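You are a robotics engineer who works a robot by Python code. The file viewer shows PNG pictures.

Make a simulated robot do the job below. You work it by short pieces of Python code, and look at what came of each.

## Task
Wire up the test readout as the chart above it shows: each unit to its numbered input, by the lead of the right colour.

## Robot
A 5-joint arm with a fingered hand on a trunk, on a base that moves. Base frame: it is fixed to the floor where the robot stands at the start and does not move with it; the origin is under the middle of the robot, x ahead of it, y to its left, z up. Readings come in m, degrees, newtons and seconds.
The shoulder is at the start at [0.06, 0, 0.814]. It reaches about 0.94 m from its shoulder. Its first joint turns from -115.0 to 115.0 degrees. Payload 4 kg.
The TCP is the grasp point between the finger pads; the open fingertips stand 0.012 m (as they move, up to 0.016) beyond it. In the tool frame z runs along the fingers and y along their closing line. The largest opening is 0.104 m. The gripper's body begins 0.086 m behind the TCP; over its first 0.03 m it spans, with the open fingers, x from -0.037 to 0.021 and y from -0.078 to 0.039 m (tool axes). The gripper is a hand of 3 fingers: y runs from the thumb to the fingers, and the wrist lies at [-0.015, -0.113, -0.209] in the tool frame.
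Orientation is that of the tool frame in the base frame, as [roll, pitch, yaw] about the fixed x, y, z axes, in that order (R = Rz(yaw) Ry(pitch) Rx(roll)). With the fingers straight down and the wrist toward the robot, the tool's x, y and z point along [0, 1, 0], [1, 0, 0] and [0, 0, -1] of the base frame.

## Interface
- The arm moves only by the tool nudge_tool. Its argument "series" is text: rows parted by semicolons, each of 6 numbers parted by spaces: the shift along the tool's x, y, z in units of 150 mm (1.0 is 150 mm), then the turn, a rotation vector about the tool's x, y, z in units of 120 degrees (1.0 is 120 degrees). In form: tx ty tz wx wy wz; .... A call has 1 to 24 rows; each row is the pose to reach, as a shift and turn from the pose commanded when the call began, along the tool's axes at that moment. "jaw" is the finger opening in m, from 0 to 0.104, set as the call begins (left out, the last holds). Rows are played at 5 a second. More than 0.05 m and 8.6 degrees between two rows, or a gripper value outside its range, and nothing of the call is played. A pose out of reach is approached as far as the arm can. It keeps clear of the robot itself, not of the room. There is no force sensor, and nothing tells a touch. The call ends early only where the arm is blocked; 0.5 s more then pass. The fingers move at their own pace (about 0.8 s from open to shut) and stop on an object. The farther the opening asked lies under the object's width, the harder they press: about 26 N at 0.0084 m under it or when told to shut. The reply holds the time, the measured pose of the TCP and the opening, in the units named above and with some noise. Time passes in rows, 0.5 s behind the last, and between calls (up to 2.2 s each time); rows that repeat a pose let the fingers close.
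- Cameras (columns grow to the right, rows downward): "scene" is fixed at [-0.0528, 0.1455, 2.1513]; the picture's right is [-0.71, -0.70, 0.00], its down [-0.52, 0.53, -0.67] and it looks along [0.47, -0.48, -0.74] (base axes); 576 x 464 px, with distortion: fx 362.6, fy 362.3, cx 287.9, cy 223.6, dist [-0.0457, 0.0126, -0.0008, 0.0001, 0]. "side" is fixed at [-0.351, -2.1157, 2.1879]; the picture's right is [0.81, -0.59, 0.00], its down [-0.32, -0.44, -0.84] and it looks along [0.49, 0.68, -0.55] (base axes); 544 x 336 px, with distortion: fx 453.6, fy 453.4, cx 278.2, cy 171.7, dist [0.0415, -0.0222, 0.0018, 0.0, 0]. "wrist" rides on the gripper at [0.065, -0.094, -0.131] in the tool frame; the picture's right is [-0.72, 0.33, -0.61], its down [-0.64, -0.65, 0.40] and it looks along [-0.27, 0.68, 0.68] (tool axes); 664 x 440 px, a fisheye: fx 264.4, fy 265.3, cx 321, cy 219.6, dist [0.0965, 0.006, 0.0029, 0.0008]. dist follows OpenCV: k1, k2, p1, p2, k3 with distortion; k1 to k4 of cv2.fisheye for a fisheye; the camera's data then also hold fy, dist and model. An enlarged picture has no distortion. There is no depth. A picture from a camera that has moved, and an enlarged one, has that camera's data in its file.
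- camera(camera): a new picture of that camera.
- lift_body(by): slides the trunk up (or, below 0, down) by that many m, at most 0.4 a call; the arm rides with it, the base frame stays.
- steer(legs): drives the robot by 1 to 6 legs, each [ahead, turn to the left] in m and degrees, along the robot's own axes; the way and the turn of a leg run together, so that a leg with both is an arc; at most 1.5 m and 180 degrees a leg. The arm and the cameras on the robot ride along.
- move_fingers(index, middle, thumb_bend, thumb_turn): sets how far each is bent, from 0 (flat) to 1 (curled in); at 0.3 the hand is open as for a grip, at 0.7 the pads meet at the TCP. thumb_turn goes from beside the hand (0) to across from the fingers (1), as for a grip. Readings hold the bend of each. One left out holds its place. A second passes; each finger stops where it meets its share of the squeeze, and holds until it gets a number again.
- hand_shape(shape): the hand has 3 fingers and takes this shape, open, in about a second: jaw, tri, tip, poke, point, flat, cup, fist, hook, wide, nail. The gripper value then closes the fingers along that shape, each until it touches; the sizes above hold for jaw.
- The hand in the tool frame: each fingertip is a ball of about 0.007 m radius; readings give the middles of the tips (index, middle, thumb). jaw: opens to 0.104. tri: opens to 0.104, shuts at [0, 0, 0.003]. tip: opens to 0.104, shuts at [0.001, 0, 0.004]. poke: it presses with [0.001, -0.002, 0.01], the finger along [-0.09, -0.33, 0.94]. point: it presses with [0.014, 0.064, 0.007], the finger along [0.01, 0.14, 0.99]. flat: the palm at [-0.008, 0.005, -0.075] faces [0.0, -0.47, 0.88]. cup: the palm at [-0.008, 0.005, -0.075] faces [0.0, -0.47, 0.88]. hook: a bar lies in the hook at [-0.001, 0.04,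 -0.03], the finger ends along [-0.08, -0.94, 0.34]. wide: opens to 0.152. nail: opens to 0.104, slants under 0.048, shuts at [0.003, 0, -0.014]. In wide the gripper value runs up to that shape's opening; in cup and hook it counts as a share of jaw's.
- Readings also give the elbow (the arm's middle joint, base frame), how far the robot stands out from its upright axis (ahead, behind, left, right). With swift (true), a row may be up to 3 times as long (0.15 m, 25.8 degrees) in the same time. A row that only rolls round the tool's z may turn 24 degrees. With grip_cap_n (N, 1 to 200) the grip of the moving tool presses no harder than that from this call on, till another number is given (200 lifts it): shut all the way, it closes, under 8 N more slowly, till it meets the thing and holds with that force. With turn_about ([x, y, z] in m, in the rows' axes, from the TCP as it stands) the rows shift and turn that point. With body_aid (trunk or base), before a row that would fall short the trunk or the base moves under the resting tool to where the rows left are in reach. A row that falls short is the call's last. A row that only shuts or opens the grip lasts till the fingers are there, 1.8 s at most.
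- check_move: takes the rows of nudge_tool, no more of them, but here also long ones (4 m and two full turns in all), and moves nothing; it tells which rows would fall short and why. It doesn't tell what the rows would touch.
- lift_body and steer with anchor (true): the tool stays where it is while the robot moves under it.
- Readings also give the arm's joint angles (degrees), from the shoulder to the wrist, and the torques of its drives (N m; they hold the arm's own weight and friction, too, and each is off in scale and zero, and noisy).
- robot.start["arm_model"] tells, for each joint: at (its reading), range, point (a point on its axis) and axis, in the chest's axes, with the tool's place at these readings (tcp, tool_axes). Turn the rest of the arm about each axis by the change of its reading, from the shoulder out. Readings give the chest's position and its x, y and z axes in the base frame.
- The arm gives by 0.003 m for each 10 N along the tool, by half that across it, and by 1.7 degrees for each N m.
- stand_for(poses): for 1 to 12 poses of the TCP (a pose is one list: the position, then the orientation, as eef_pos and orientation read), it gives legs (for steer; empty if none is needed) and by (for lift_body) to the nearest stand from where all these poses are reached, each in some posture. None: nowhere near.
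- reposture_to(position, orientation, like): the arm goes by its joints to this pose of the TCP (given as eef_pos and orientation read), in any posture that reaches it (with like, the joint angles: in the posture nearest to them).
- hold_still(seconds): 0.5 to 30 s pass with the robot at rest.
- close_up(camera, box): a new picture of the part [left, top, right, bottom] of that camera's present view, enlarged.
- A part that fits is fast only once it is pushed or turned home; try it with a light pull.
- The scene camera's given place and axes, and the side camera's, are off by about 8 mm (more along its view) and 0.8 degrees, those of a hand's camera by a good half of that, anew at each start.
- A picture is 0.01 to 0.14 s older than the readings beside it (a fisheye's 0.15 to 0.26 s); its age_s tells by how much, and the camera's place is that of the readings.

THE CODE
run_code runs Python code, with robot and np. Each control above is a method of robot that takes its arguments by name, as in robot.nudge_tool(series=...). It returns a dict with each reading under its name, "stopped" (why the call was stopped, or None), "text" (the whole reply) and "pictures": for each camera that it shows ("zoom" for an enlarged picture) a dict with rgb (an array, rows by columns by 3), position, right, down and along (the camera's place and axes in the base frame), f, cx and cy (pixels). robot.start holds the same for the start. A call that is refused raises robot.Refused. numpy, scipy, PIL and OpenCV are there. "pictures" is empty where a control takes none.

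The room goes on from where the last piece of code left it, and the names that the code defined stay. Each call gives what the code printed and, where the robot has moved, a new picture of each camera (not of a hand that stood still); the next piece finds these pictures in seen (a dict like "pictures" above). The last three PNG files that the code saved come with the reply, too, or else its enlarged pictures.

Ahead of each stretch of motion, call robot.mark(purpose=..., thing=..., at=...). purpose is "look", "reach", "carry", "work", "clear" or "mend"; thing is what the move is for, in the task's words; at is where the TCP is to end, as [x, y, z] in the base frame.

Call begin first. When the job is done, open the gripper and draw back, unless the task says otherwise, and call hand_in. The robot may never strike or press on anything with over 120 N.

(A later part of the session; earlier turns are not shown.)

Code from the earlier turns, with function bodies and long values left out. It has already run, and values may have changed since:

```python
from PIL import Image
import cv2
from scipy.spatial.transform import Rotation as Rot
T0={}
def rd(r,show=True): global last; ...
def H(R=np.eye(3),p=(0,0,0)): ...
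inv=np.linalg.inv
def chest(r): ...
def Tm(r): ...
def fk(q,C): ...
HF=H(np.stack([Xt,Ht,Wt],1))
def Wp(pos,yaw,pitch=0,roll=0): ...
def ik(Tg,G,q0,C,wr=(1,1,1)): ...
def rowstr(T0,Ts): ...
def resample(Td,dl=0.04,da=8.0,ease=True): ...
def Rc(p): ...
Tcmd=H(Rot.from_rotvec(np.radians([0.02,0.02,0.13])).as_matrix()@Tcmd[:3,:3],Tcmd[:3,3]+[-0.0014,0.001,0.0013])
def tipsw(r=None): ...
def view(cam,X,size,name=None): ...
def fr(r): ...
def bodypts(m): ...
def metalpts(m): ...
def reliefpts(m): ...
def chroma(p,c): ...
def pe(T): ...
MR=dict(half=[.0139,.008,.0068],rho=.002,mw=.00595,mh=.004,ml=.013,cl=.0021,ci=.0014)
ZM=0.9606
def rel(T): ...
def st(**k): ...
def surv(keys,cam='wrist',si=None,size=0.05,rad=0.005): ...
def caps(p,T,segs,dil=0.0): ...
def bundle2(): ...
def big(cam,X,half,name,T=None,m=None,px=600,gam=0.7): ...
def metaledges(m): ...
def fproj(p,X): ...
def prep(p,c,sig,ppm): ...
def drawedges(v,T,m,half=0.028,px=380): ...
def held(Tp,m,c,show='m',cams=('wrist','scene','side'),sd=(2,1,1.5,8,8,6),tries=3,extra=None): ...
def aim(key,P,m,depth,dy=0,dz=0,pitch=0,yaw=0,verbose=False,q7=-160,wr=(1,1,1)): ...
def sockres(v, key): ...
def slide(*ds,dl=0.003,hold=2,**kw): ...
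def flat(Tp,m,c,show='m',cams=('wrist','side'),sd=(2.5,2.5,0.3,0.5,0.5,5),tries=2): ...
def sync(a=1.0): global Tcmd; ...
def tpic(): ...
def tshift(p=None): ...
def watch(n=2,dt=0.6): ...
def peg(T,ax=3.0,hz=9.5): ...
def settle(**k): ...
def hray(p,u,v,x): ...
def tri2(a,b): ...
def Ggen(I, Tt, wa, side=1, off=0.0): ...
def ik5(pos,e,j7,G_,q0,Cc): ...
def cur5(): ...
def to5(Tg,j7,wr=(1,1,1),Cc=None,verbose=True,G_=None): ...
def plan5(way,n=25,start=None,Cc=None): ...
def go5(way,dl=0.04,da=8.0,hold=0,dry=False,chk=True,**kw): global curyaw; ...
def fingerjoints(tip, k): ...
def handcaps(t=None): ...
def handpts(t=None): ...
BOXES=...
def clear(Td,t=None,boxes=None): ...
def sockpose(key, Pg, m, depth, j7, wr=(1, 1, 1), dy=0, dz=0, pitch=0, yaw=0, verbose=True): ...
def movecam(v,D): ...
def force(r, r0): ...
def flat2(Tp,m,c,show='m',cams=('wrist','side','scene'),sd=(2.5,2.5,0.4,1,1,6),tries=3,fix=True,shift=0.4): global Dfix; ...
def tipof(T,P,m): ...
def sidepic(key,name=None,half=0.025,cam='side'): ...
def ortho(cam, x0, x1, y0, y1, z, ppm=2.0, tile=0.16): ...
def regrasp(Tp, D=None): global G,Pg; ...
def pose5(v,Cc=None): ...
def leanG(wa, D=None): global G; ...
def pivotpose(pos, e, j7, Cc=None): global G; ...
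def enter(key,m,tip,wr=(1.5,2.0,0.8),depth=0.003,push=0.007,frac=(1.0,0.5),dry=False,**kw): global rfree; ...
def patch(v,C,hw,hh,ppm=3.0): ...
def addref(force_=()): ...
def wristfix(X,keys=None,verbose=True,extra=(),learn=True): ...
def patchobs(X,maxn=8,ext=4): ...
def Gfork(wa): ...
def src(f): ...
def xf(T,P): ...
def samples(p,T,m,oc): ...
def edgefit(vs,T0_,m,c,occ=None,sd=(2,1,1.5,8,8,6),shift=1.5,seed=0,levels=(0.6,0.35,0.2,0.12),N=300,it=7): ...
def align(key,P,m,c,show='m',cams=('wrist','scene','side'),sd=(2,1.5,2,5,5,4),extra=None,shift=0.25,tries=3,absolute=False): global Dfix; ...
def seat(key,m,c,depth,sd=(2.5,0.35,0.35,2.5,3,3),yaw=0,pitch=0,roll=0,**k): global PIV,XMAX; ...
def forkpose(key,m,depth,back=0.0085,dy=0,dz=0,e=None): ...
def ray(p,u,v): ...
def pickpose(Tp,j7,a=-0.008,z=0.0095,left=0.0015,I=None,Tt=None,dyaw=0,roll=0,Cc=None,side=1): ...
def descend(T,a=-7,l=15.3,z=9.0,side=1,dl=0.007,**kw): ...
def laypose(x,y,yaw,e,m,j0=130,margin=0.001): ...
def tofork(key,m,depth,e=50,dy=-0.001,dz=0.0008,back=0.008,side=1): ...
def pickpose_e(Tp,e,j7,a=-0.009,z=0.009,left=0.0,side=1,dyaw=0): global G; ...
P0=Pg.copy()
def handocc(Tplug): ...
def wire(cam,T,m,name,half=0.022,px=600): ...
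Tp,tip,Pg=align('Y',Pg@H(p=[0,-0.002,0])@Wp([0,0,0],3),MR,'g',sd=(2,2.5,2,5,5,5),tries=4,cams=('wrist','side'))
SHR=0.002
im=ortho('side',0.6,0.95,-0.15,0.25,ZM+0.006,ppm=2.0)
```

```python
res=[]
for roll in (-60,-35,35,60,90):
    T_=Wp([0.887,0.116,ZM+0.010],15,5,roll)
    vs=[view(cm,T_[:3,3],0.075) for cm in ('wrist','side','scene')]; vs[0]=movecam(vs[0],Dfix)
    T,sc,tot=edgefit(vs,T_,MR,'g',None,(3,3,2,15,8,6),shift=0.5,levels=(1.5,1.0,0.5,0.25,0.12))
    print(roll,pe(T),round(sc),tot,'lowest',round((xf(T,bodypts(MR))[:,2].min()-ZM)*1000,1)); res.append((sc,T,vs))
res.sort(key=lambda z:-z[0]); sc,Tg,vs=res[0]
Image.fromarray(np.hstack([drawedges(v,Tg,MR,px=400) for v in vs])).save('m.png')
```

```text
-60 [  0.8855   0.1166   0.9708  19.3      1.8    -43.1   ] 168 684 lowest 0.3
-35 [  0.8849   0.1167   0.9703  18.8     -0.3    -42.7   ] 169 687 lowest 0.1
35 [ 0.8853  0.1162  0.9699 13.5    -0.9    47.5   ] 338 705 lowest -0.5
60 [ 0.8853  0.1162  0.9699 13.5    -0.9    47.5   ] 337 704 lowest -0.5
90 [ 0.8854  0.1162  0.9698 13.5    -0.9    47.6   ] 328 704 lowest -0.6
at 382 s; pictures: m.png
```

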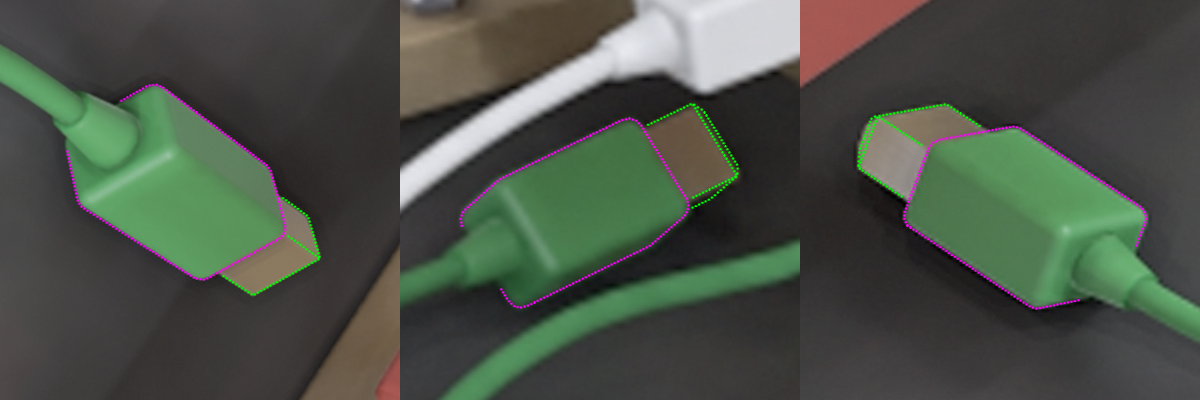

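```python
BOXES['footL']=([0.872,0.172,0.9],[0.95,0.195,ZM+0.026])
Tflat=Wp([*xf(Wp(Tg[:3,3],13.5),[0,0.006,0])[0][:2],ZM+0.0068],13.5)
for e,dy in ((34,-6),(34,-10),(38,-10),(38,-14)):
    Gg,vg=pickpose_e(Tflat,e,-55,a=-0.009,z=0.0095,dyaw=dy)
```

```text
[  0.8752   0.1199   0.9701  34.     -60.5273] G [0.8752 0.1199 0.9701 7.5    0.     1.4   ] q [-61.9  60.9  72.7  -9.6 -60.5] err 0.0 {'panel': (14.7, 'mid1'), 'mat': (0.2, 'thumbtip'), 'footL': (5.7, 'idx1')}
[  0.8752   0.1199   0.9701  34.     -54.2772] G [0.8752 0.1199 0.9701 3.5    0.     6.    ] q [-61.6  60.9  72.1  -9.1 -54.3] err 0.0 {'panel': (9.6, 'mid1'), 'mat': (-0.1, 'thumbtip'), 'footL': (4.0, 'idx1')}
[  0.8752   0.1199   0.9701  38.     -54.696 ] G [0.8752 0.1199 0.9701 3.5    0.     3.7   ] q [-61.6  61.5  68.8  -2.3 -54.7] err 0.0 {'panel': (8.5, 'mid1'), 'mat': (-0.2, 'thumbtip'), 'footL': (2.1, 'idx1')}
[  0.8752   0.1199   0.9701  38.     -49.104 ] G [ 0.8752  0.1199  0.9701 -0.5     0.      7.4   ] q [-61.3  61.6  68.2  -1.8 -49.1] err 0.0 {'panel': (3.9, 'mid1'), 'mat': (-0.4, 'thumbtip'), 'footL': (2.5, 'idx1')}
at 382 s; pictures: none, as the robot has not moved
```

```python
robot.mark(purpose='mend',thing='green left plug, fallen on the mat',at=[0.875,0.12,0.97])
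st(index=0.752,thumb_bend=0.42)
Gg,vg=pickpose_e(Tflat,34,-55,a=-0.009,z=0.0093,dyaw=-8); G=Gg.copy(); c5=cur5()
way=[[0.828,0.085,1.085,39,-61],[0.835,0.112,1.025,35,-58],vg+[-0.012,-0.002,0.019,0,0]]
go5(way,dl=0.035,hold=3)
def fit6(T_,m,c,sd=(2,2,1.5,8,5,5),cams=('wrist','side','scene')):
    global Dfix
    Dfix=wristfix(T_[:3,3]); occ0=handocc(T_); vs=[]
    for cm in cams:
        v=view(cm,xf(T_,[0.005,0,0])[0],0.075 if cm=='wrist' else 0.06)
        if v is None: continue
        v['oc0']=occ0(v)
        if cm=='wrist': v=movecam(v,Dfix)
        vs.append(v)
    R=sorted([edgefit(vs,T_,m,c,lambda p:p['oc0'],sd,shift=0.4,seed=s,levels=(1.0,0.5,0.25,0.12)) for s in range(3)],key=lambda z:-z[1]); T=R[0][0]
    tw=xf(Dfix,tipsw()); print('plug',pe(T),round(R[0][1]),R[0][2],'tips in level plug frame',np.round(xf(inv(Wp(T[:3,3],pe(T)[3])),tw)[[0,2]]*1000,1).tolist(),'above mat',np.round((tw[[0,2],2]-ZM)*1000,1))
    Image.fromarray(np.hstack([drawedges(v,T,m,px=400) for v in vs])).save('m.png'); return T
Tg1=fit6(Tg,MR,'g',cams=('wrist','side'))
```

```text
382.6 [0.75, 1.0, 0.45, 1.0] 0.0262 [[6.3, -1.1, -5.8], [-9.6, 29.1, -51.1], [-2.7, -37.0, -23.6]] None
    [ -0.58 -19.52  -7.46  -0.78   0.09]
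[  0.8752   0.1199   0.9699  34.     -57.3583] G [0.8752 0.1199 0.9699 5.5    0.     3.7   ] q [-61.7  60.9  72.4  -9.4 -57.4] err 0.0 {'panel': (12.1, 'mid1'), 'mat': (1.7, 'thumbtip'), 'rimL': (29.4, 'idx1'), 'footL': (3.3, 'idx1')}
clear mm {'panel': (np.float64(23.6), 'mid1', 74), 'board': (np.float64(67.5), 'thumbtip', 74), 'mat': (np.float64(20.7), 'thumbtip', 74), 'rimL': (np.float64(41.4), 'idx1', 74), 'footL': (np.float64(20.4), 'idx2', 74), 'wallL': (np.float64(185.0), 'palm', 74)}
t 384.5 meas-cmd mm [ 1.   1.8 -0.9] deg [-0.01  0.08  0.04] q [-62.2  57.3  76.4  -9.5 -57.4] tau [ -0.57 -22.81  -6.98  -0.82   0.07] chest z 1.2138
wristfix [ 0.23  1.15 -1.67 -0.03  0.03  0.02] HAND1(-0.1,-0.1)
plug [ 0.8856  0.1158  0.9712 14.      0.6    47.9   ] 145 333 tips in level plug frame [[-18.5, 24.8, 15.4], [-26.3, -15.6, 15.6]] above mat [26.  26.2]
at 385 s; pictures: scene, wrist, side, m.png
```

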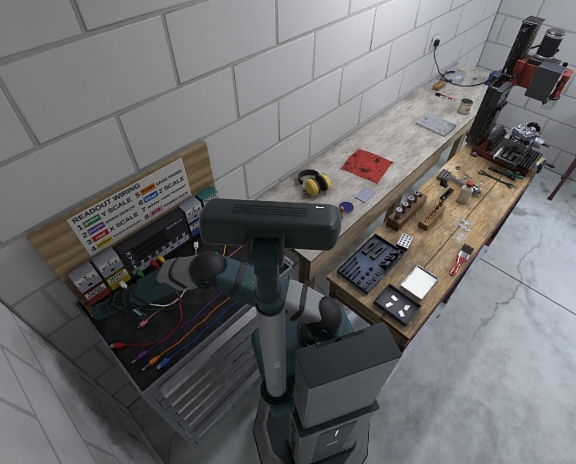

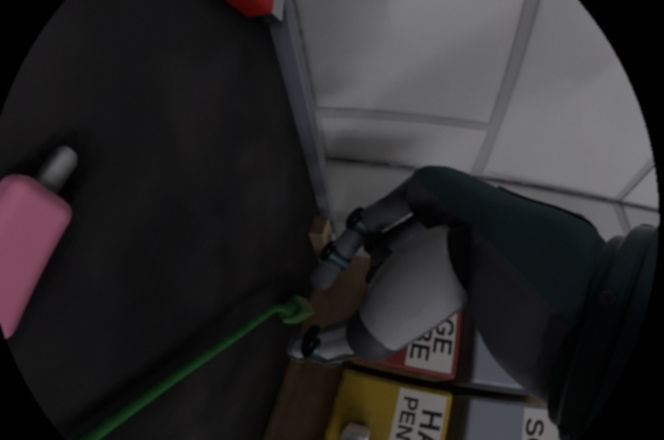

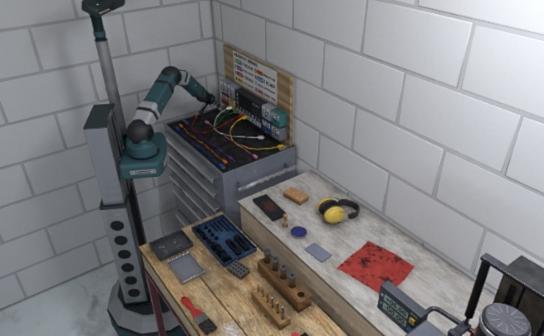

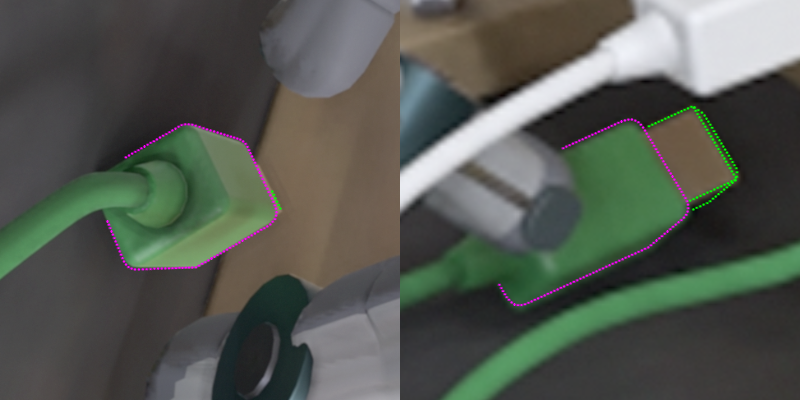

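```python
R_=Wp([0,0,0],14)[:3,:3]
slide(R_@[0.003,-0.0043,-0.006],R_@[0.0085,0,-0.0098],dl=0.006,hold=0,grip_cap_n=10)
st(thumb_bend=0.64)
best=None
for r0 in (0,45,90):
    T=fit6(Wp([0.884,0.122,ZM+0.008],7,0,r0),MR,'g',sd=(2.5,2.5,1.5,12,4,6),cams=('wrist','side'))
    Image.open('m.png').save('m%d.png'%r0)
```

```text
t 386.6 meas-cmd mm [ 0.4  1.4 -0.2] deg [-0.41 -0.03 -0.41] q [-61.5  60.6  72.7  -9.1 -57.8] tau [ -0.05 -22.21  -7.01  -0.76   0.05] chest z 1.2138
387.8 [0.75, 1.0, 0.66, 1.0] 0.0102 [[5.0, -0.0, -5.4], [-9.6, 29.1, -51.1], [-3.3, -23.1, -13.3]] None
    [ -0.68 -21.33  -6.56  -0.65   0.13]
wristfix [-0.12  0.38  0.55 -0.06 -0.01 -0.  ] HAND1(0.1,-0.0)
plug [ 0.8839  0.1208  0.97   14.6    -2.4    -0.7   ] 52 275 tips in level plug frame [[-6.5, 14.8, 5.2], [-7.6, -10.9, 5.3]] above mat [14.6 14.6]
wristfix [-0.12  0.38  0.55 -0.06 -0.01 -0.  ] HAND1(0.1,-0.0)
plug [ 0.885   0.1207  0.9712 16.7     1.1    59.6   ] 87 256 tips in level plug frame [[-7.0, 15.4, 3.9], [-9.0, -10.2, 4.0]] above mat [14.6 14.6]
wristfix [-0.12  0.38  0.55 -0.06 -0.01 -0.  ] HAND1(0.1,-0.0)
plug [ 0.8849  0.1206  0.9713 16.5     1.     59.9   ] 84 257 tips in level plug frame [[-6.9, 15.4, 3.9], [-8.8, -10.2, 4.0]] above mat [14.6 14.6]
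at 388 s; pictures: scene, wrist, side, m45.png, m.png, m90.png
```

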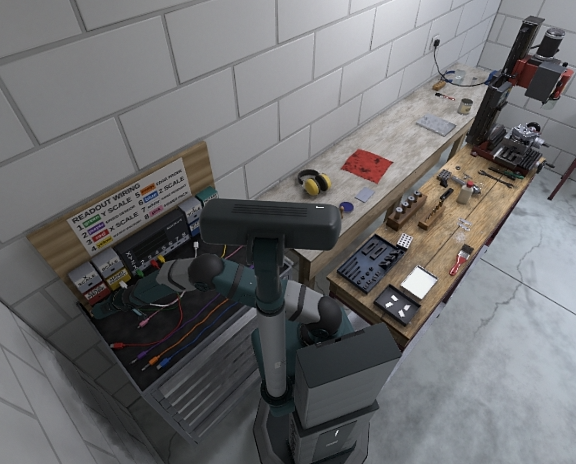

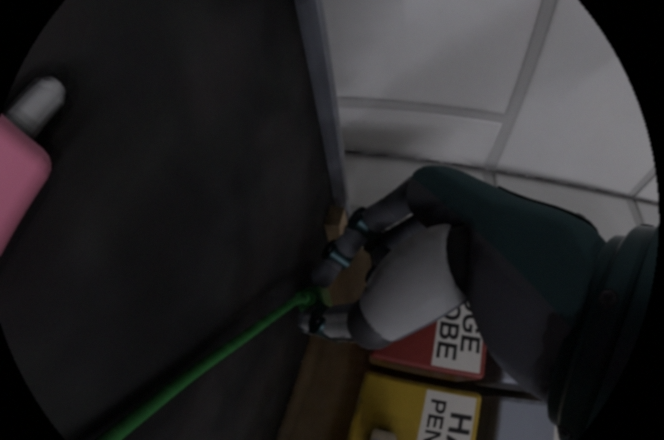

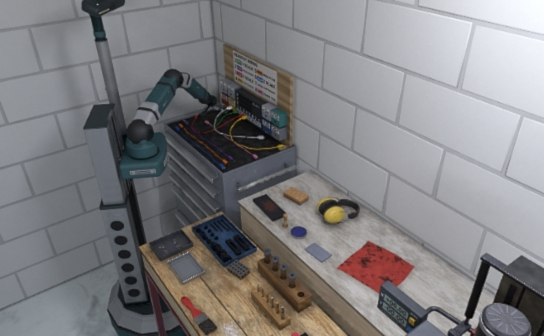

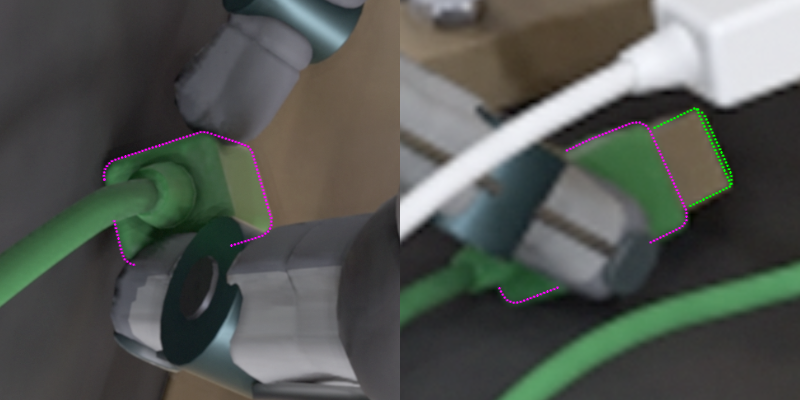

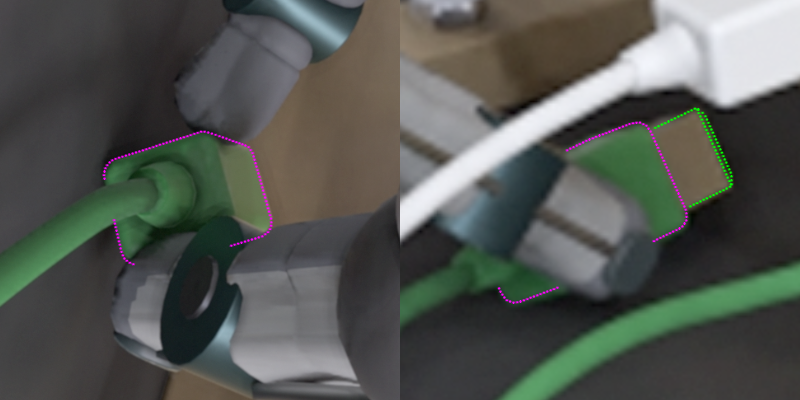

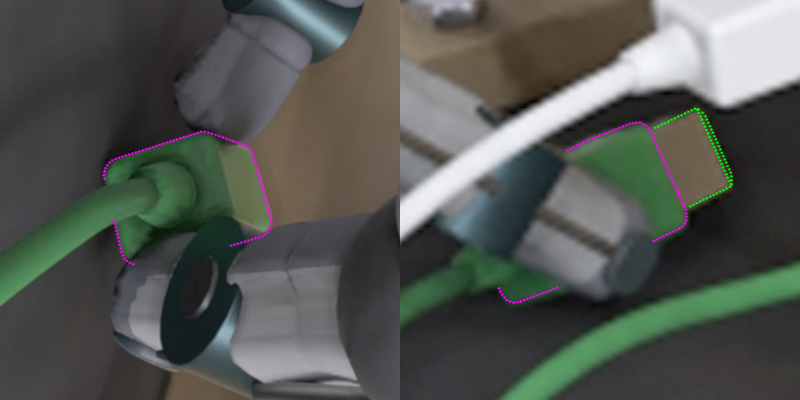

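```python
c5=cur5()
go5([c5+[-0.012,-0.005,0.001,0,-2],c5+[-0.031,-0.019,-0.001,0,-5]],dl=0.012,chk=False)
st(thumb_bend=0.47)
out=[]
for r0 in (5,50,88):
    T=fit6(Wp([0.855,0.102,ZM+0.009],13,0,r0),MR,'g',sd=(3.5,3,1.5,12,4,7)); Image.open('m.png').save('m%d.png'%r0); out.append(T)
```

```text
clear mm {'panel': (np.float64(11.4), 'mid1', 0), 'board': (np.float64(51.0), 'thumbtip', 0), 'mat': (np.float64(4.8), 'idxtip', 49), 'rimL': (np.float64(33.4), 'idx1', 0), 'footL': (np.float64(5.8), 'idx1', 0), 'wallL': (np.float64(185.7), 'palm', 0)}
t 389.2 meas-cmd mm [ 1.6  1.8 -0.5] deg [ 0.18 -0.18 -0.19] q [-61.9  55.6  84.2 -16.  -62.5] tau [ -0.33 -20.83  -5.33  -0.58   0.15] chest z 1.2138
390.1 [0.75, 1.0, 0.5, 1.0] 0.0221 [[4.4, -1.3, -5.1], [-9.6, 29.1, -51.1], [-3.9, -33.6, -22.1]] None
    [ -0.35 -21.71  -6.42  -0.86   0.09]
wristfix [ 0.01 -0.44  0.12  0.03 -0.   -0.01] HAND1(-0.0,0.0)
plug [  0.8554   0.1014   0.9712  15.4     -0.8    -12.3   ] 108 399 tips in level plug frame [[-8.7, 13.7, 0.9], [-15.6, -22.9, 4.1]] above mat [11.5 14.7]
wristfix [ 0.01 -0.44  0.12  0.03 -0.   -0.01] HAND1(-0.0,0.0)
plug [ 0.8556  0.1005  0.9713 12.8     3.9    77.4   ] 145 413 tips in level plug frame [[-9.4, 14.2, 0.9], [-14.6, -22.7, 4.1]] above mat [11.5 14.7]
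wristfix [ 0.01 -0.44  0.12  0.03 -0.   -0.01] HAND1(-0.0,0.0)
plug [ 0.8556  0.1005  0.9713 12.8     3.8    77.5   ] 148 414 tips in level plug frame [[-9.4, 14.2, 0.9], [-14.6, -22.7, 4.1]] above mat [11.5 14.7]
at 390 s; pictures: scene, wrist, side, m50.png, m.png, m88.png
```

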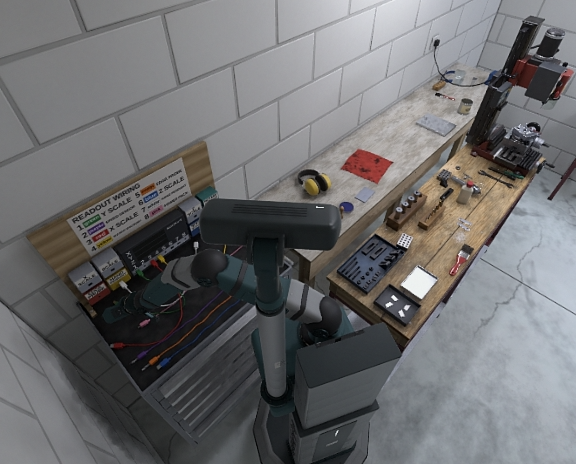

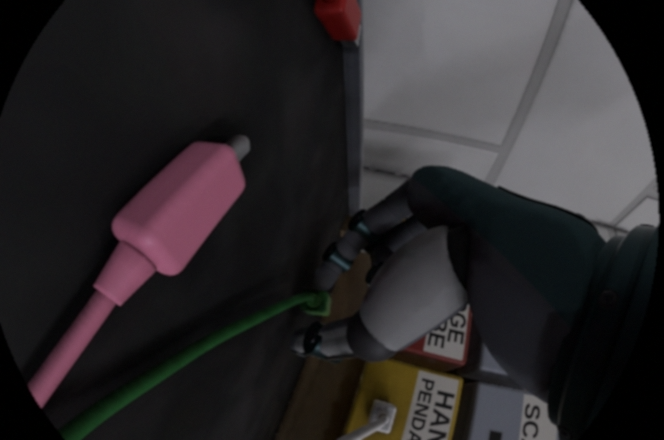

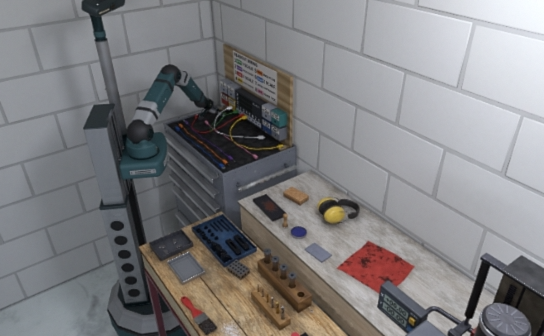

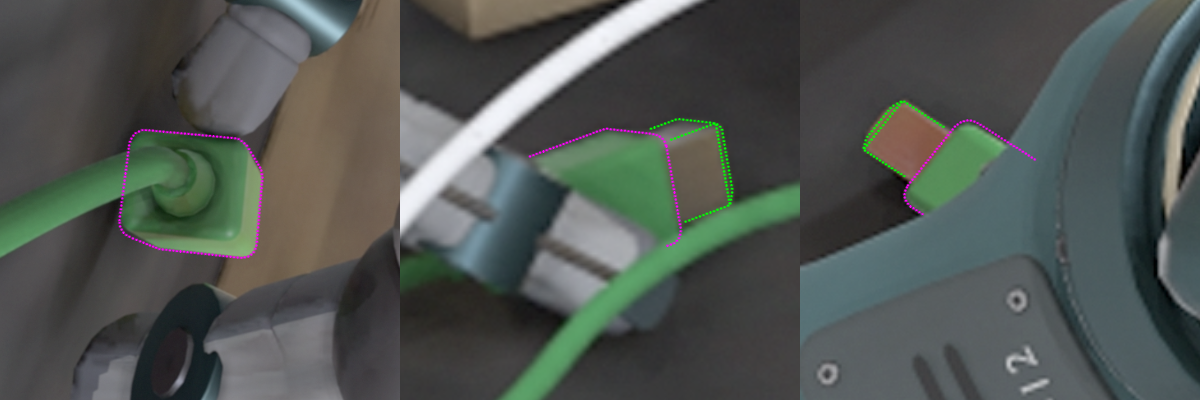

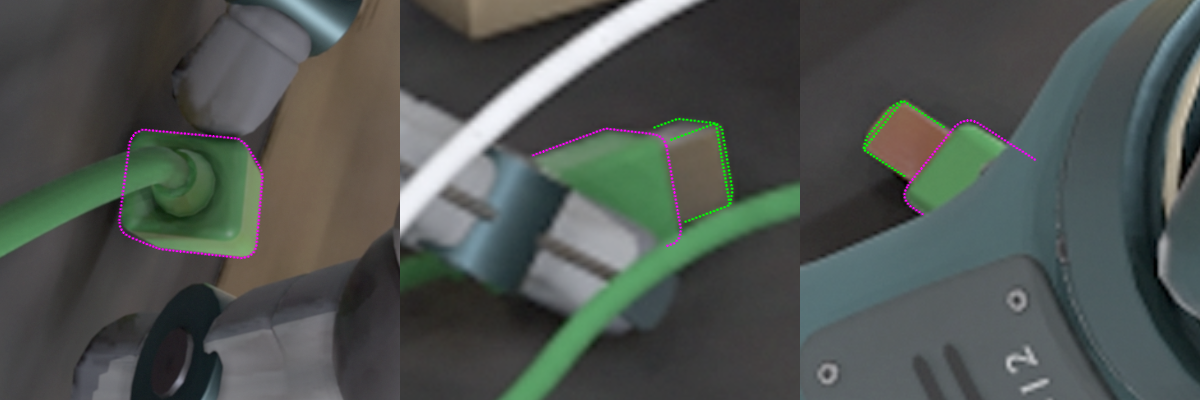

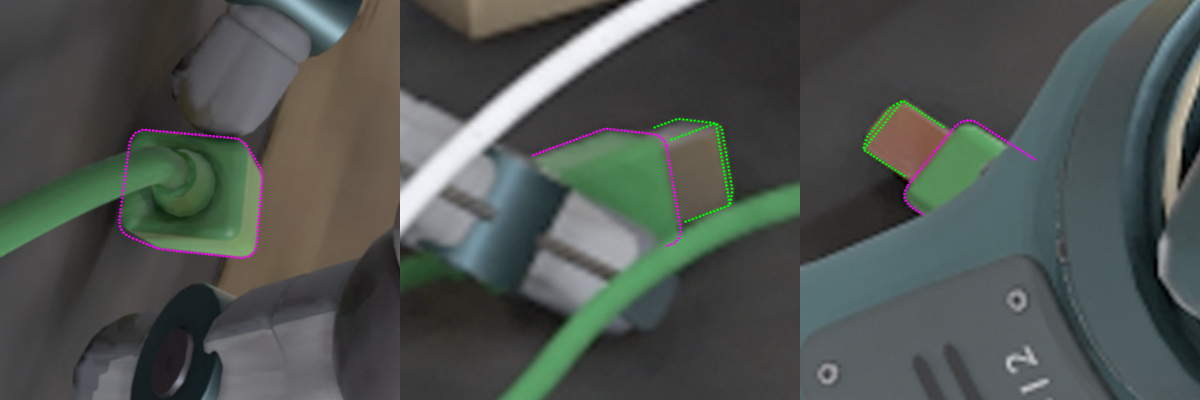

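```python
Tg1=out[2]; Gs=G.copy()
Tq=Wp(Tg1[:3,3],10,4,90)
Thand=Tm(last); Gw=Tq@H(p=[-0.010,0,0]); G=inv(Thand)@Gw@H(Rot.from_euler('x',180,degrees=True).as_matrix()); Pg=H(p=[0.010,0,0])
print('w in G',np.round((inv(G)@HF)[:3,2],3))
Cc=chest(last); Gt=G@Pg@H(p=[0.0269,0,0]); Tt=Wp(T0['Y']+[-0.004,0,0],0,0)
for q0 in ([-57,45,105,-75,20],):
    q,er,a=ik(Tt,Gt,np.array(q0,float),Cc,(1,1,1)); T=fk(q,Cc); print(np.round(q,1),'e',round(q[1]+q[2]+q[3]-90,1),np.round(a,1),er,clear([T]),clear([H(p=[0.017,0,0])@T])['panel'])
    P_,R__,N_=handpts(); W=xf(T@HF,P_)
    for n in dict.fromkeys(N_):
        k=[i for i in range(len(N_)) if N_[i]==n]; print(n,np.round(W[k].min(0),3),np.round(W[k].max(0),3))
G=Gs
```

```text
w in G [0.796 0.501 0.339]
[-53.4  54.4 100.6 -85.   15.2] e -19.9 [ 1.5  0.7 -5.9] [-0.  0. -0.] {'panel': (np.float64(34.0), 'idxtip', 0), 'board': (np.float64(80.0), 'idxtip', 0), 'mat': (np.float64(72.8), 'wrist', 0), 'rimL': (np.float64(179.3), 'thumbtip', 0), 'footL': (np.float64(150.8), 'thumbtip', 0), 'wallL': (np.float64(311.1), 'idxtip', 0)} (np.float64(17.0), 'idxtip', 0)
thumbtip [0.826 0.043 1.088] [0.847 0.052 1.088]
thumb2 [0.803 0.028 1.088] [0.826 0.043 1.106]
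thumb1 [0.786 0.017 1.106] [0.803 0.028 1.116]
thumb0 [0.769 0.007 1.112] [0.793 0.022 1.127]
idxtip [0.85  0.05  1.125] [0.851 0.054 1.141]
idx2 [0.84  0.038 1.141] [0.85  0.05  1.161]
idx1 [0.804 0.013 1.161] [0.84  0.038 1.178]
midtip [0.813 0.012 1.13 ] [0.829 0.022 1.134]
mid2 [0.829 0.022 1.13 ] [0.846 0.025 1.154]
mid1 [ 0.814 -0.003  1.154] [0.846 0.025 1.173]
palm [ 0.734 -0.029  1.118] [0.794 0.001 1.163]
cam [0.688 0.    1.091] [0.695 0.043 1.095]
wrist [ 0.634 -0.108  1.036] [0.755 0.003 1.143]
at 390 s; pictures: none, as the robot has not moved
```

```python
slide([0.0005,0,-0.0008],hold=0,grip_cap_n=15)
st(index=0.757,thumb_bend=0.65)
Tg1=fit6(Wp([0.8556,0.102,ZM+0.010],10,3,84),MR,'g',sd=(2.5,2.5,1.5,8,4,6))
```

```text
t 390.8 meas-cmd mm [ 1.1 -0.1 -1.5] deg [ 0.06 -0.06 -0.14] q [-61.8  55.9  84.  -16.  -62.5] tau [ -0.25 -22.03  -6.18  -0.95   0.07] chest z 1.2138
392.0 [0.74, 1.0, 0.67, 1.0] 0.0073 [[8.8, -0.6, -3.1], [-9.6, 29.1, -51.1], [-3.2, -18.2, -9.3]] None
    [ -0.8  -19.49  -4.89  -0.3    0.18]
wristfix [ 0.02 -0.23 -0.02  0.02  0.   -0.01] HAND1(-0.0,0.0)
plug [ 0.8525  0.1035  0.9736 14.9    -0.5    71.1   ] 71 371 tips in level plug frame [[-6.9, 13.0, -5.5], [-3.6, -8.2, 0.1]] above mat [ 7.5 13.1]
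at 392 s; pictures: scene, wrist, side, m.png
```

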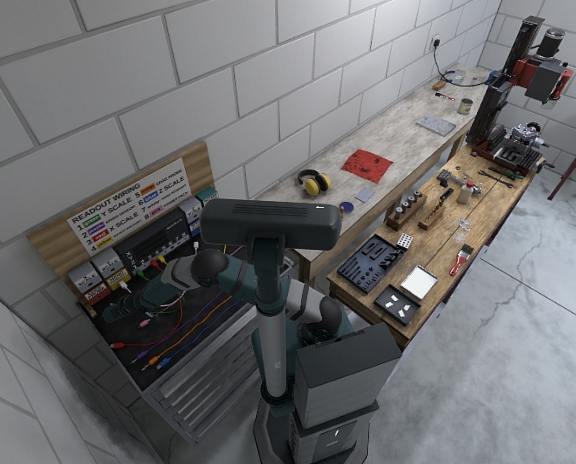

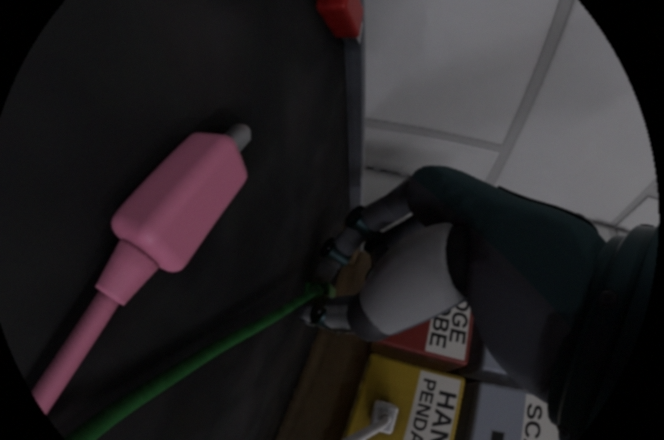

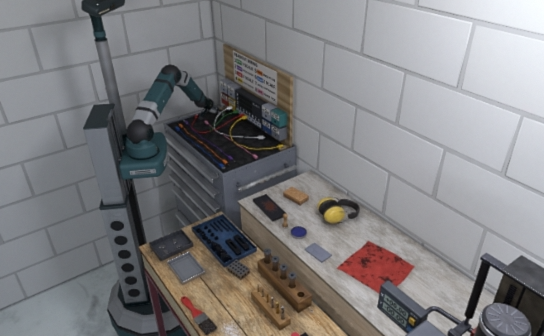

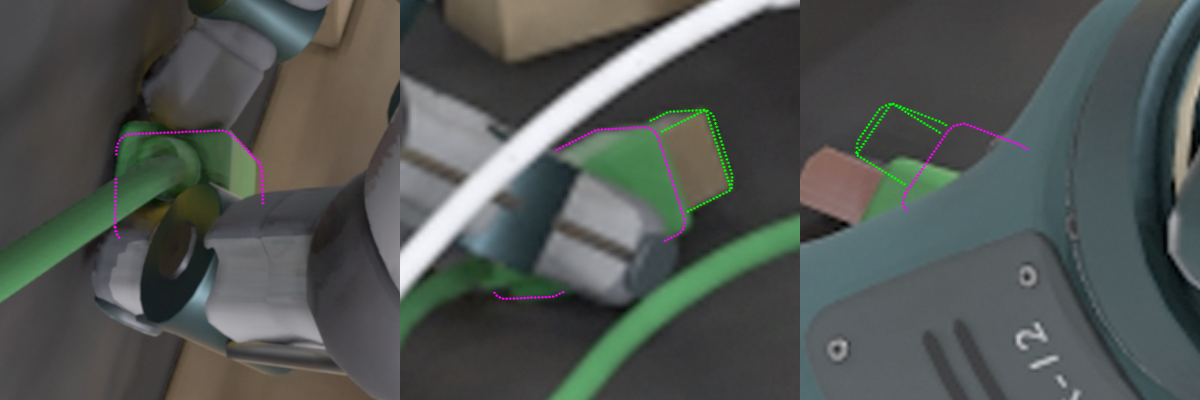

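```python
for p_,y_ in (([0.858,0.108,ZM+0.010],22),([0.857,0.107,ZM+0.010],15)):
    Tg1=fit6(Wp(p_,y_,2,82),MR,'g',sd=(3,3,1.5,8,4,7))
wire('wrist',Tg1,MR,'b1')
```

```text
wristfix [ 0.02 -0.23 -0.02  0.02  0.   -0.01] HAND1(-0.0,0.0)
plug [ 0.8577  0.1089  0.9703 23.6     2.3    70.5   ] 123 371 tips in level plug frame [[-11.8, 11.1, -2.3], [-11.7, -10.4, 3.3]] above mat [ 7.5 13.1]
wristfix [ 0.02 -0.23 -0.02  0.02  0.   -0.01] HAND1(-0.0,0.0)
plug [ 0.8577  0.1089  0.9704 23.4     2.3    71.    ] 116 372 tips in level plug frame [[-11.8, 11.0, -2.3], [-11.7, -10.4, 3.3]] above mat [ 7.5 13.1]
at 392 s; pictures: m.png, b1.png
```

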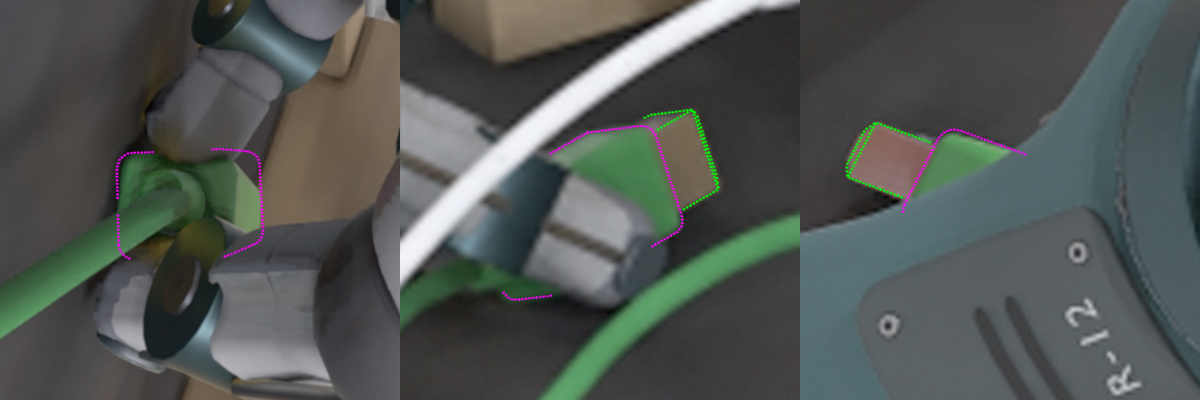

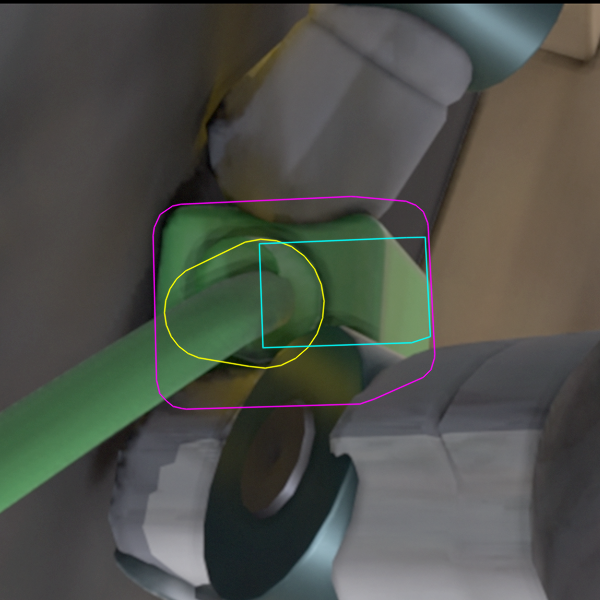

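```python
def search(T0s,m,c,sd,cams=('wrist','side','scene'),fixD=True):
    global Dfix
    T_=T0s[0]; Dfix=wristfix(T_[:3,3]) if fixD else Dfix; occ0=handocc(T_); vs=[]
    for cm in cams:
        v=view(cm,xf(T_,[0.005,0,0])[0],0.075 if cm=='wrist' else 0.07)
        if v is None: continue
        v['oc0']=occ0(v)
        if cm=='wrist': v=movecam(v,Dfix)
        vs.append(v)
    R=[]
    for s,T_ in enumerate(T0s):
        T,sc,tot=edgefit(vs,T_,m,c,lambda p:p['oc0'],sd,shift=0.4,seed=s,levels=(1.0,0.5,0.25,0.12)); R.append((sc,T,tot,[(v['cx'],v['cy']) for v in vs]))
    R.sort(key=lambda z:-z[0])
    for z in R[:5]: print(round(z[0]),z[2],pe(z[1]))
    T=R[0][1]
    for v,q in zip(vs,R[0][3]): v['cx'],v['cy']=q
    Image.fromarray(np.hstack([drawedges(v,T,m,px=400) for v in vs])).save('m.png'); return T
Tg1=search([Wp([0.858,0.109,ZM+0.010],y_,2,r_) for y_ in (14,22) for r_ in (60,75,90,105,120)],MR,'g',(2.5,2.5,1.5,6,4,4))
wire('wrist',Tg1,MR,'b1'); big('scene',Tg1[:3,3],0.025,'b2',px=500)
```

```text
wristfix [ 0.02 -0.23 -0.02  0.02  0.   -0.01] HAND1(-0.0,0.0)
124 368 [ 0.8577  0.1089  0.9703 23.3     2.5    70.2   ]
124 369 [ 0.8576  0.1089  0.9703 23.      2.2    68.7   ]
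120 367 [ 0.8575  0.1093  0.9698 21.7     1.1    68.4   ]
118 367 [ 0.8576  0.1089  0.9703 23.      2.3    69.9   ]
116 370 [ 0.8577  0.1089  0.9705 23.8     2.7    72.3   ]
at 392 s; pictures: m.png, b1.png, b2.png
```

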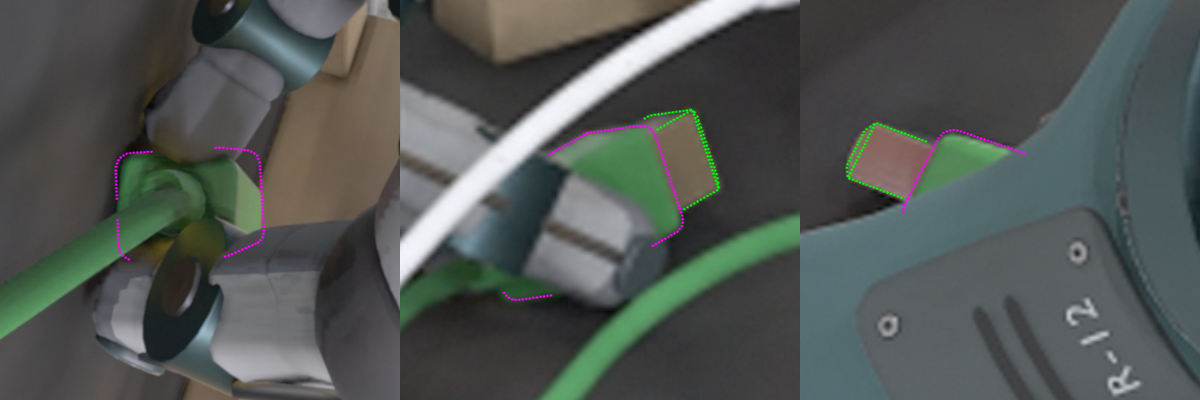

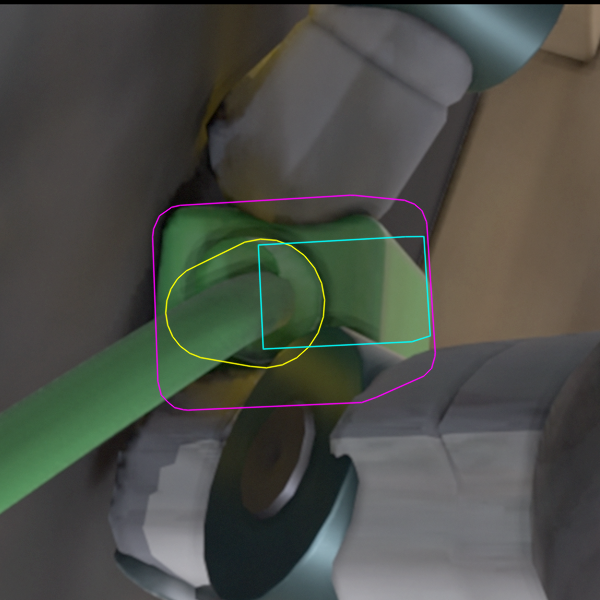

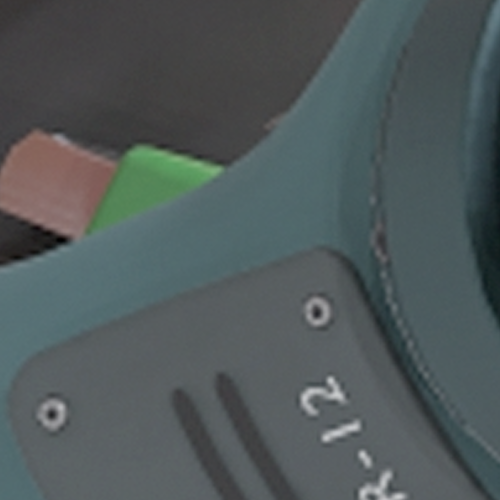

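```python
rd(robot.hold_still(seconds=0.5),False); fr(last)
Tg1=search([Wp([0.858,0.109,ZM+0.010],y_,2,r_) for y_ in (14,24,32) for r_ in (65,85)],MR,'g',(2.5,2.5,1.5,6,4,4))
wire('wrist',Tg1,MR,'b1')
```

```text
392.5 [0.74, 1.0, 0.66, 1.0] 0.0073 [[8.8, -0.6, -3.1], [-9.6, 29.1, -51.1], [-0.9, -19.1, -9.4]] None
wristfix [-0.22 -0.36  1.28 -0.01 -0.05 -0.02] HAND1(0.1,0.0)
124 346 [ 0.8567  0.1088  0.9718 23.      2.7    68.7   ]
119 347 [ 0.8567  0.1088  0.9717 23.2     2.8    68.9   ]
119 348 [ 0.8566  0.1088  0.9718 22.7     2.7    68.4   ]
118 343 [ 0.8567  0.1089  0.9717 23.2     2.8    69.8   ]
114 343 [ 0.8568  0.1089  0.9717 23.6     2.7    70.2   ]
at 392 s; pictures: scene, wrist, side, m.png, b1.png
```

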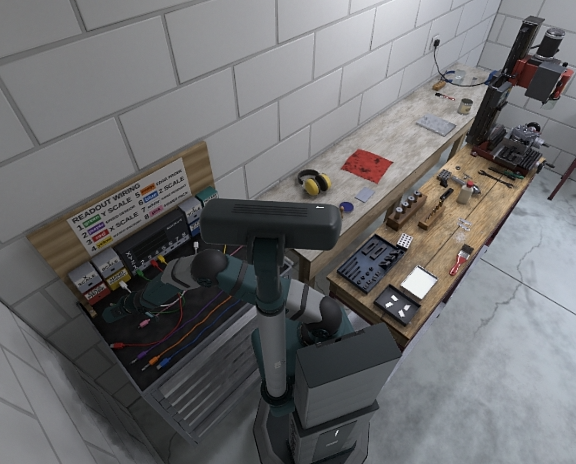

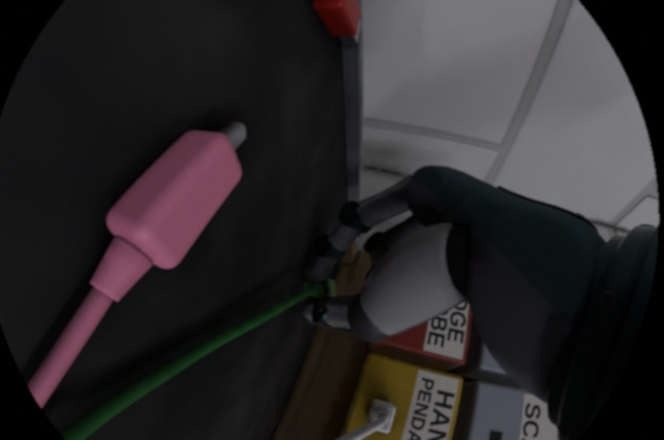

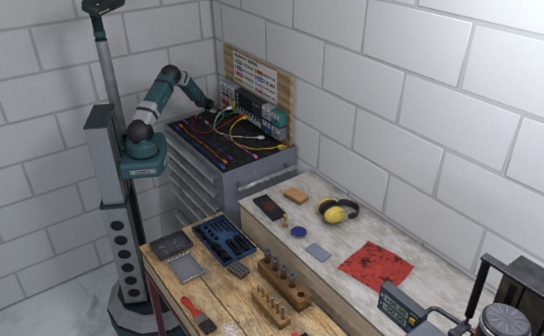

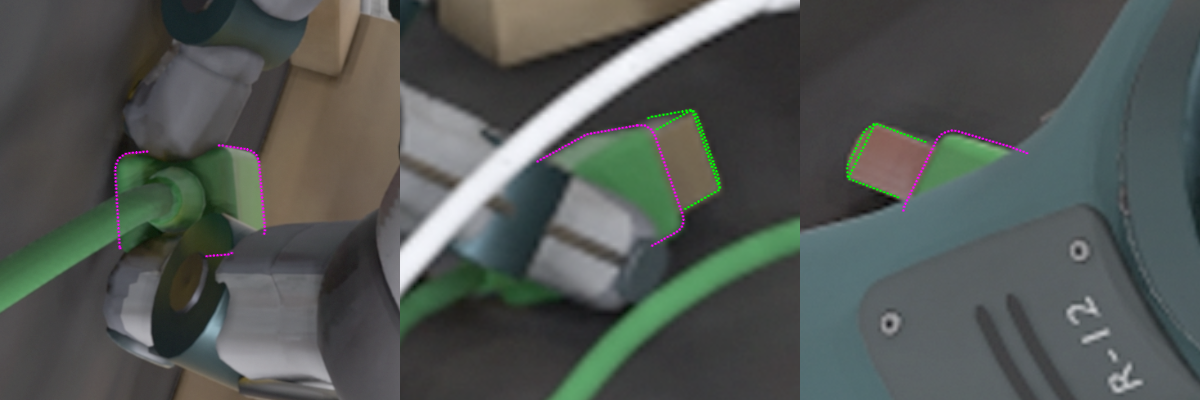

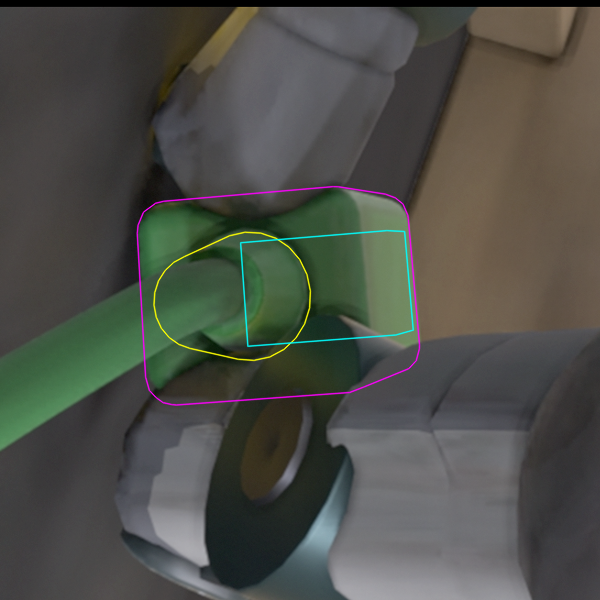

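```python
Tsym=Tg1@H(Rot.from_euler('x',180,degrees=True).as_matrix())
regrasp(Tsym,Dfix)
def sockpose2(key,m,depth,q0,wr=(1,1,1),roll=0):
    Cc=chest(last); Gt=G@Pg@H(p=[m['half'][0]+m['ml'],0,0]); q,er,a=ik(Wp(T0[key]+[depth,0,0],0,0,roll),Gt,np.array(q0,float),Cc,wr); T=fk(q,Cc)
    v=np.r_[(T@G)[:3,3],q[1]+q[2]+q[3]-90,q[4]]; print(np.round(v,4),'q',np.round(q,1),'plug',pe(T@G@Pg),{k:(float(c[0]),c[1]) for k,c in clear([T]).items() if c[0]<80},clear([H(p=[m['ml']-depth,0,0])@T])['panel']); return v,T
v1,T1_=sockpose2('Y',MR,-0.006,[-55,50,100,-85,25])
P_,R__,N_=handpts(); W=xf(T1_@HF,P_)
for n in dict.fromkeys(N_):
    k=[i for i in range(len(N_)) if N_[i]==n]; print(n,np.round(W[k].min(0),3),np.round(W[k].max(0),3))
```

```text
w in plug frame [0.844 0.422 0.332] pinch a,u [-11.7   0.1]
[  0.847    0.0518   1.1106 -19.3786  41.0778] q [-52.3  57.3  99.4 -86.1  41.1] plug [ 0.8587  0.0514  1.1105 -1.9     0.3     0.5   ] {'panel': (31.1, 'mid1'), 'board': (77.1, 'mid1'), 'mat': (52.3, 'wrist')} (np.float64(12.1), 'mid1', 0)
thumbtip [0.827 0.045 1.095] [0.846 0.055 1.1  ]
thumb2 [0.805 0.021 1.095] [0.827 0.045 1.105]
thumb1 [0.789 0.006 1.105] [0.805 0.021 1.109]
thumb0 [ 0.773 -0.01   1.108] [0.796 0.012 1.114]
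idxtip [0.848 0.038 1.121] [0.852 0.051 1.132]
idx2 [0.847 0.018 1.132] [0.852 0.038 1.146]
idx1 [ 0.817 -0.017  1.146] [0.847 0.018 1.157]
midtip [0.817 0.    1.113] [0.831 0.013 1.115]
mid2 [0.831 0.01  1.113] [0.852 0.013 1.133]
mid1 [ 0.827 -0.028  1.133] [0.852 0.01  1.145]
palm [ 0.741 -0.045  1.098] [ 0.805 -0.024  1.141]
cam [ 0.684 -0.016  1.094] [0.694 0.023 1.108]
wrist [ 0.638 -0.118  1.016] [ 0.758 -0.008  1.122]
at 392 s; pictures: none, as the robot has not moved
```

```python
c5=cur5(); print(np.round(c5,3))
way=[c5+[-0.004,-0.002,0.03,-1,2],[0.825,0.085,1.075,20,-30],[0.826,0.06,1.108,-8,18],v1+[-0.004,0,0,0,0],v1]
for w in way: print(pe(pose5(w)@G@Pg),{k:(float(c[0]),c[1]) for k,c in clear([pose5(w)]).items() if k in('panel','mat')})
Td=go5(way,dry=True); Td[0]=Tcmd; Ts=resample(Td,0.03,8.0); print(len(Ts),robot.check_move(series=rowstr(Tcmd,Ts[:24]))['text'][:100])
```

```text
[  0.845   0.104   0.97   34.016 -62.719]
[   0.8519    0.1065    0.9998   22.2       2.5    -109.5   ] {'panel': (39.8, 'thumbtip'), 'mat': (30.0, 'idxtip')}
[  0.8366   0.0862   1.0752   6.3     -0.8    -79.4   ] {'panel': (54.2, 'mid1'), 'mat': (101.0, 'thumbtip')}
[  0.8376   0.0589   1.1081  -5.      -0.9    -24.5   ] {'panel': (53.9, 'mid1'), 'mat': (108.7, 'wrist')}
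[ 0.8547  0.0515  1.1105 -1.8     0.3     0.5   ] {'panel': (35.0, 'mid1'), 'mat': (52.3, 'wrist')}
[ 0.8587  0.0514  1.1105 -1.9     0.3     0.5   ] {'panel': (31.1, 'mid1'), 'mat': (52.3, 'wrist')}
ok True worst mm 0.0 qmin [-62.  40.  84. -87. -63.] qmax [-52.  57. 108. -15.  41.] end [ 0.847   0.0518  1.1106 -1.9     0.3     0.5   ]
clear mm {'panel': (np.float64(31.1), 'mid1', 124), 'board': (np.float64(77.1), 'mid1', 124), 'mat': (np.float64(-0.3), 'idxtip', 0), 'rimL': (np.float64(48.2), 'idx1', 0), 'footL': (np.float64(39.2), 'mid1', 0), 'wallL': (np.float64(203.8), 'palm', 0)}
17 every row is in reach
fingertips at the last pose, as now bent (base frame): [[0.849, 0.052, 1.121],
at 392 s; pictures: scene, wrist, side
```

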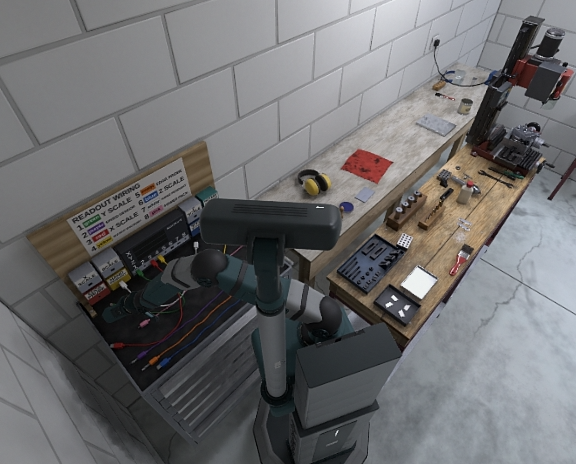

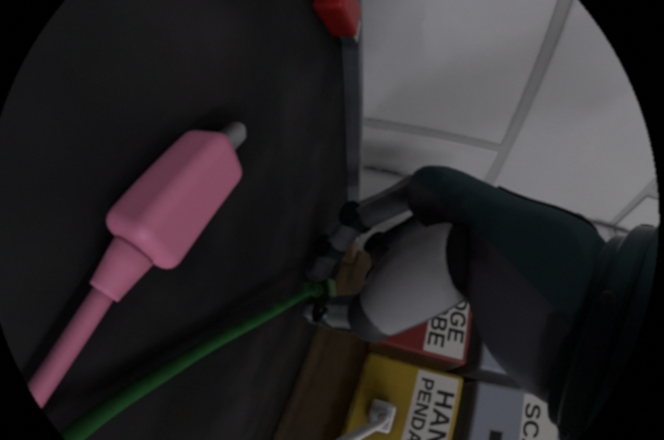

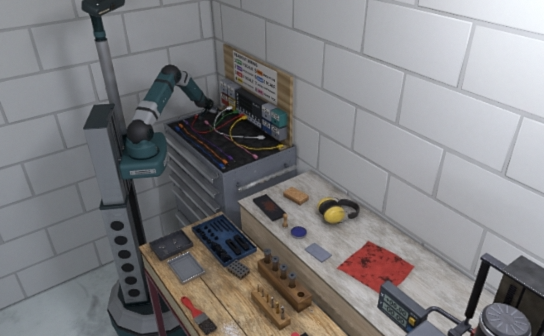

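```python
robot.mark(purpose='carry',thing='green lead, left plug, to the Y SCALE',at=[0.86,0.05,1.11])
go5(way,dl=0.03,hold=3,chk=False); fr(last)
Tp,tip,Pg=align('Y',Pg,MR,'g',sd=(2,2,2,6,7,7),tries=4)
```

```text
clear mm {'panel': (np.float64(31.1), 'mid1', 124), 'board': (np.float64(77.1), 'mid1', 124), 'mat': (np.float64(-0.3), 'idxtip', 0), 'rimL': (np.float64(48.2), 'idx1', 0), 'footL': (np.float64(39.2), 'mid1', 0), 'wallL': (np.float64(203.8), 'palm', 0)}
t 396.6 meas-cmd mm [ 1.1  1.1 -0.7] deg [ 0.01  0.14 -0.02] q [-52.2  57.4  99.3 -86.1  41.1] tau [ -0.28 -20.84  -4.71  -0.98   0.03] chest z 1.2138
396.6 [0.73, 1.0, 0.67, 1.0] 0.0074 [[9.8, 1.0, -2.5], [-9.6, 29.1, -51.1], [0.0, -17.8, -8.9]] None
wristfix [-1.89 -0.08  0.53  0.17  0.05  0.08] X(-0.1,-0.0) EDGE(0.1,0.1) 2(0.0,0.1) X0(0.1,-0.5) d1(-0.2,-0.1) X1(-0.0,-0.4) d2(-0.2,-0.2)
tip-socket mm [-6.5  6.  -1.6] ypr [3.8 4.4 5.4] score 61/255 in G [0.0121 0.0023 0.0004 5.7    4.     4.7   ] others []
at 397 s; pictures: scene, wrist, side, m.png
```

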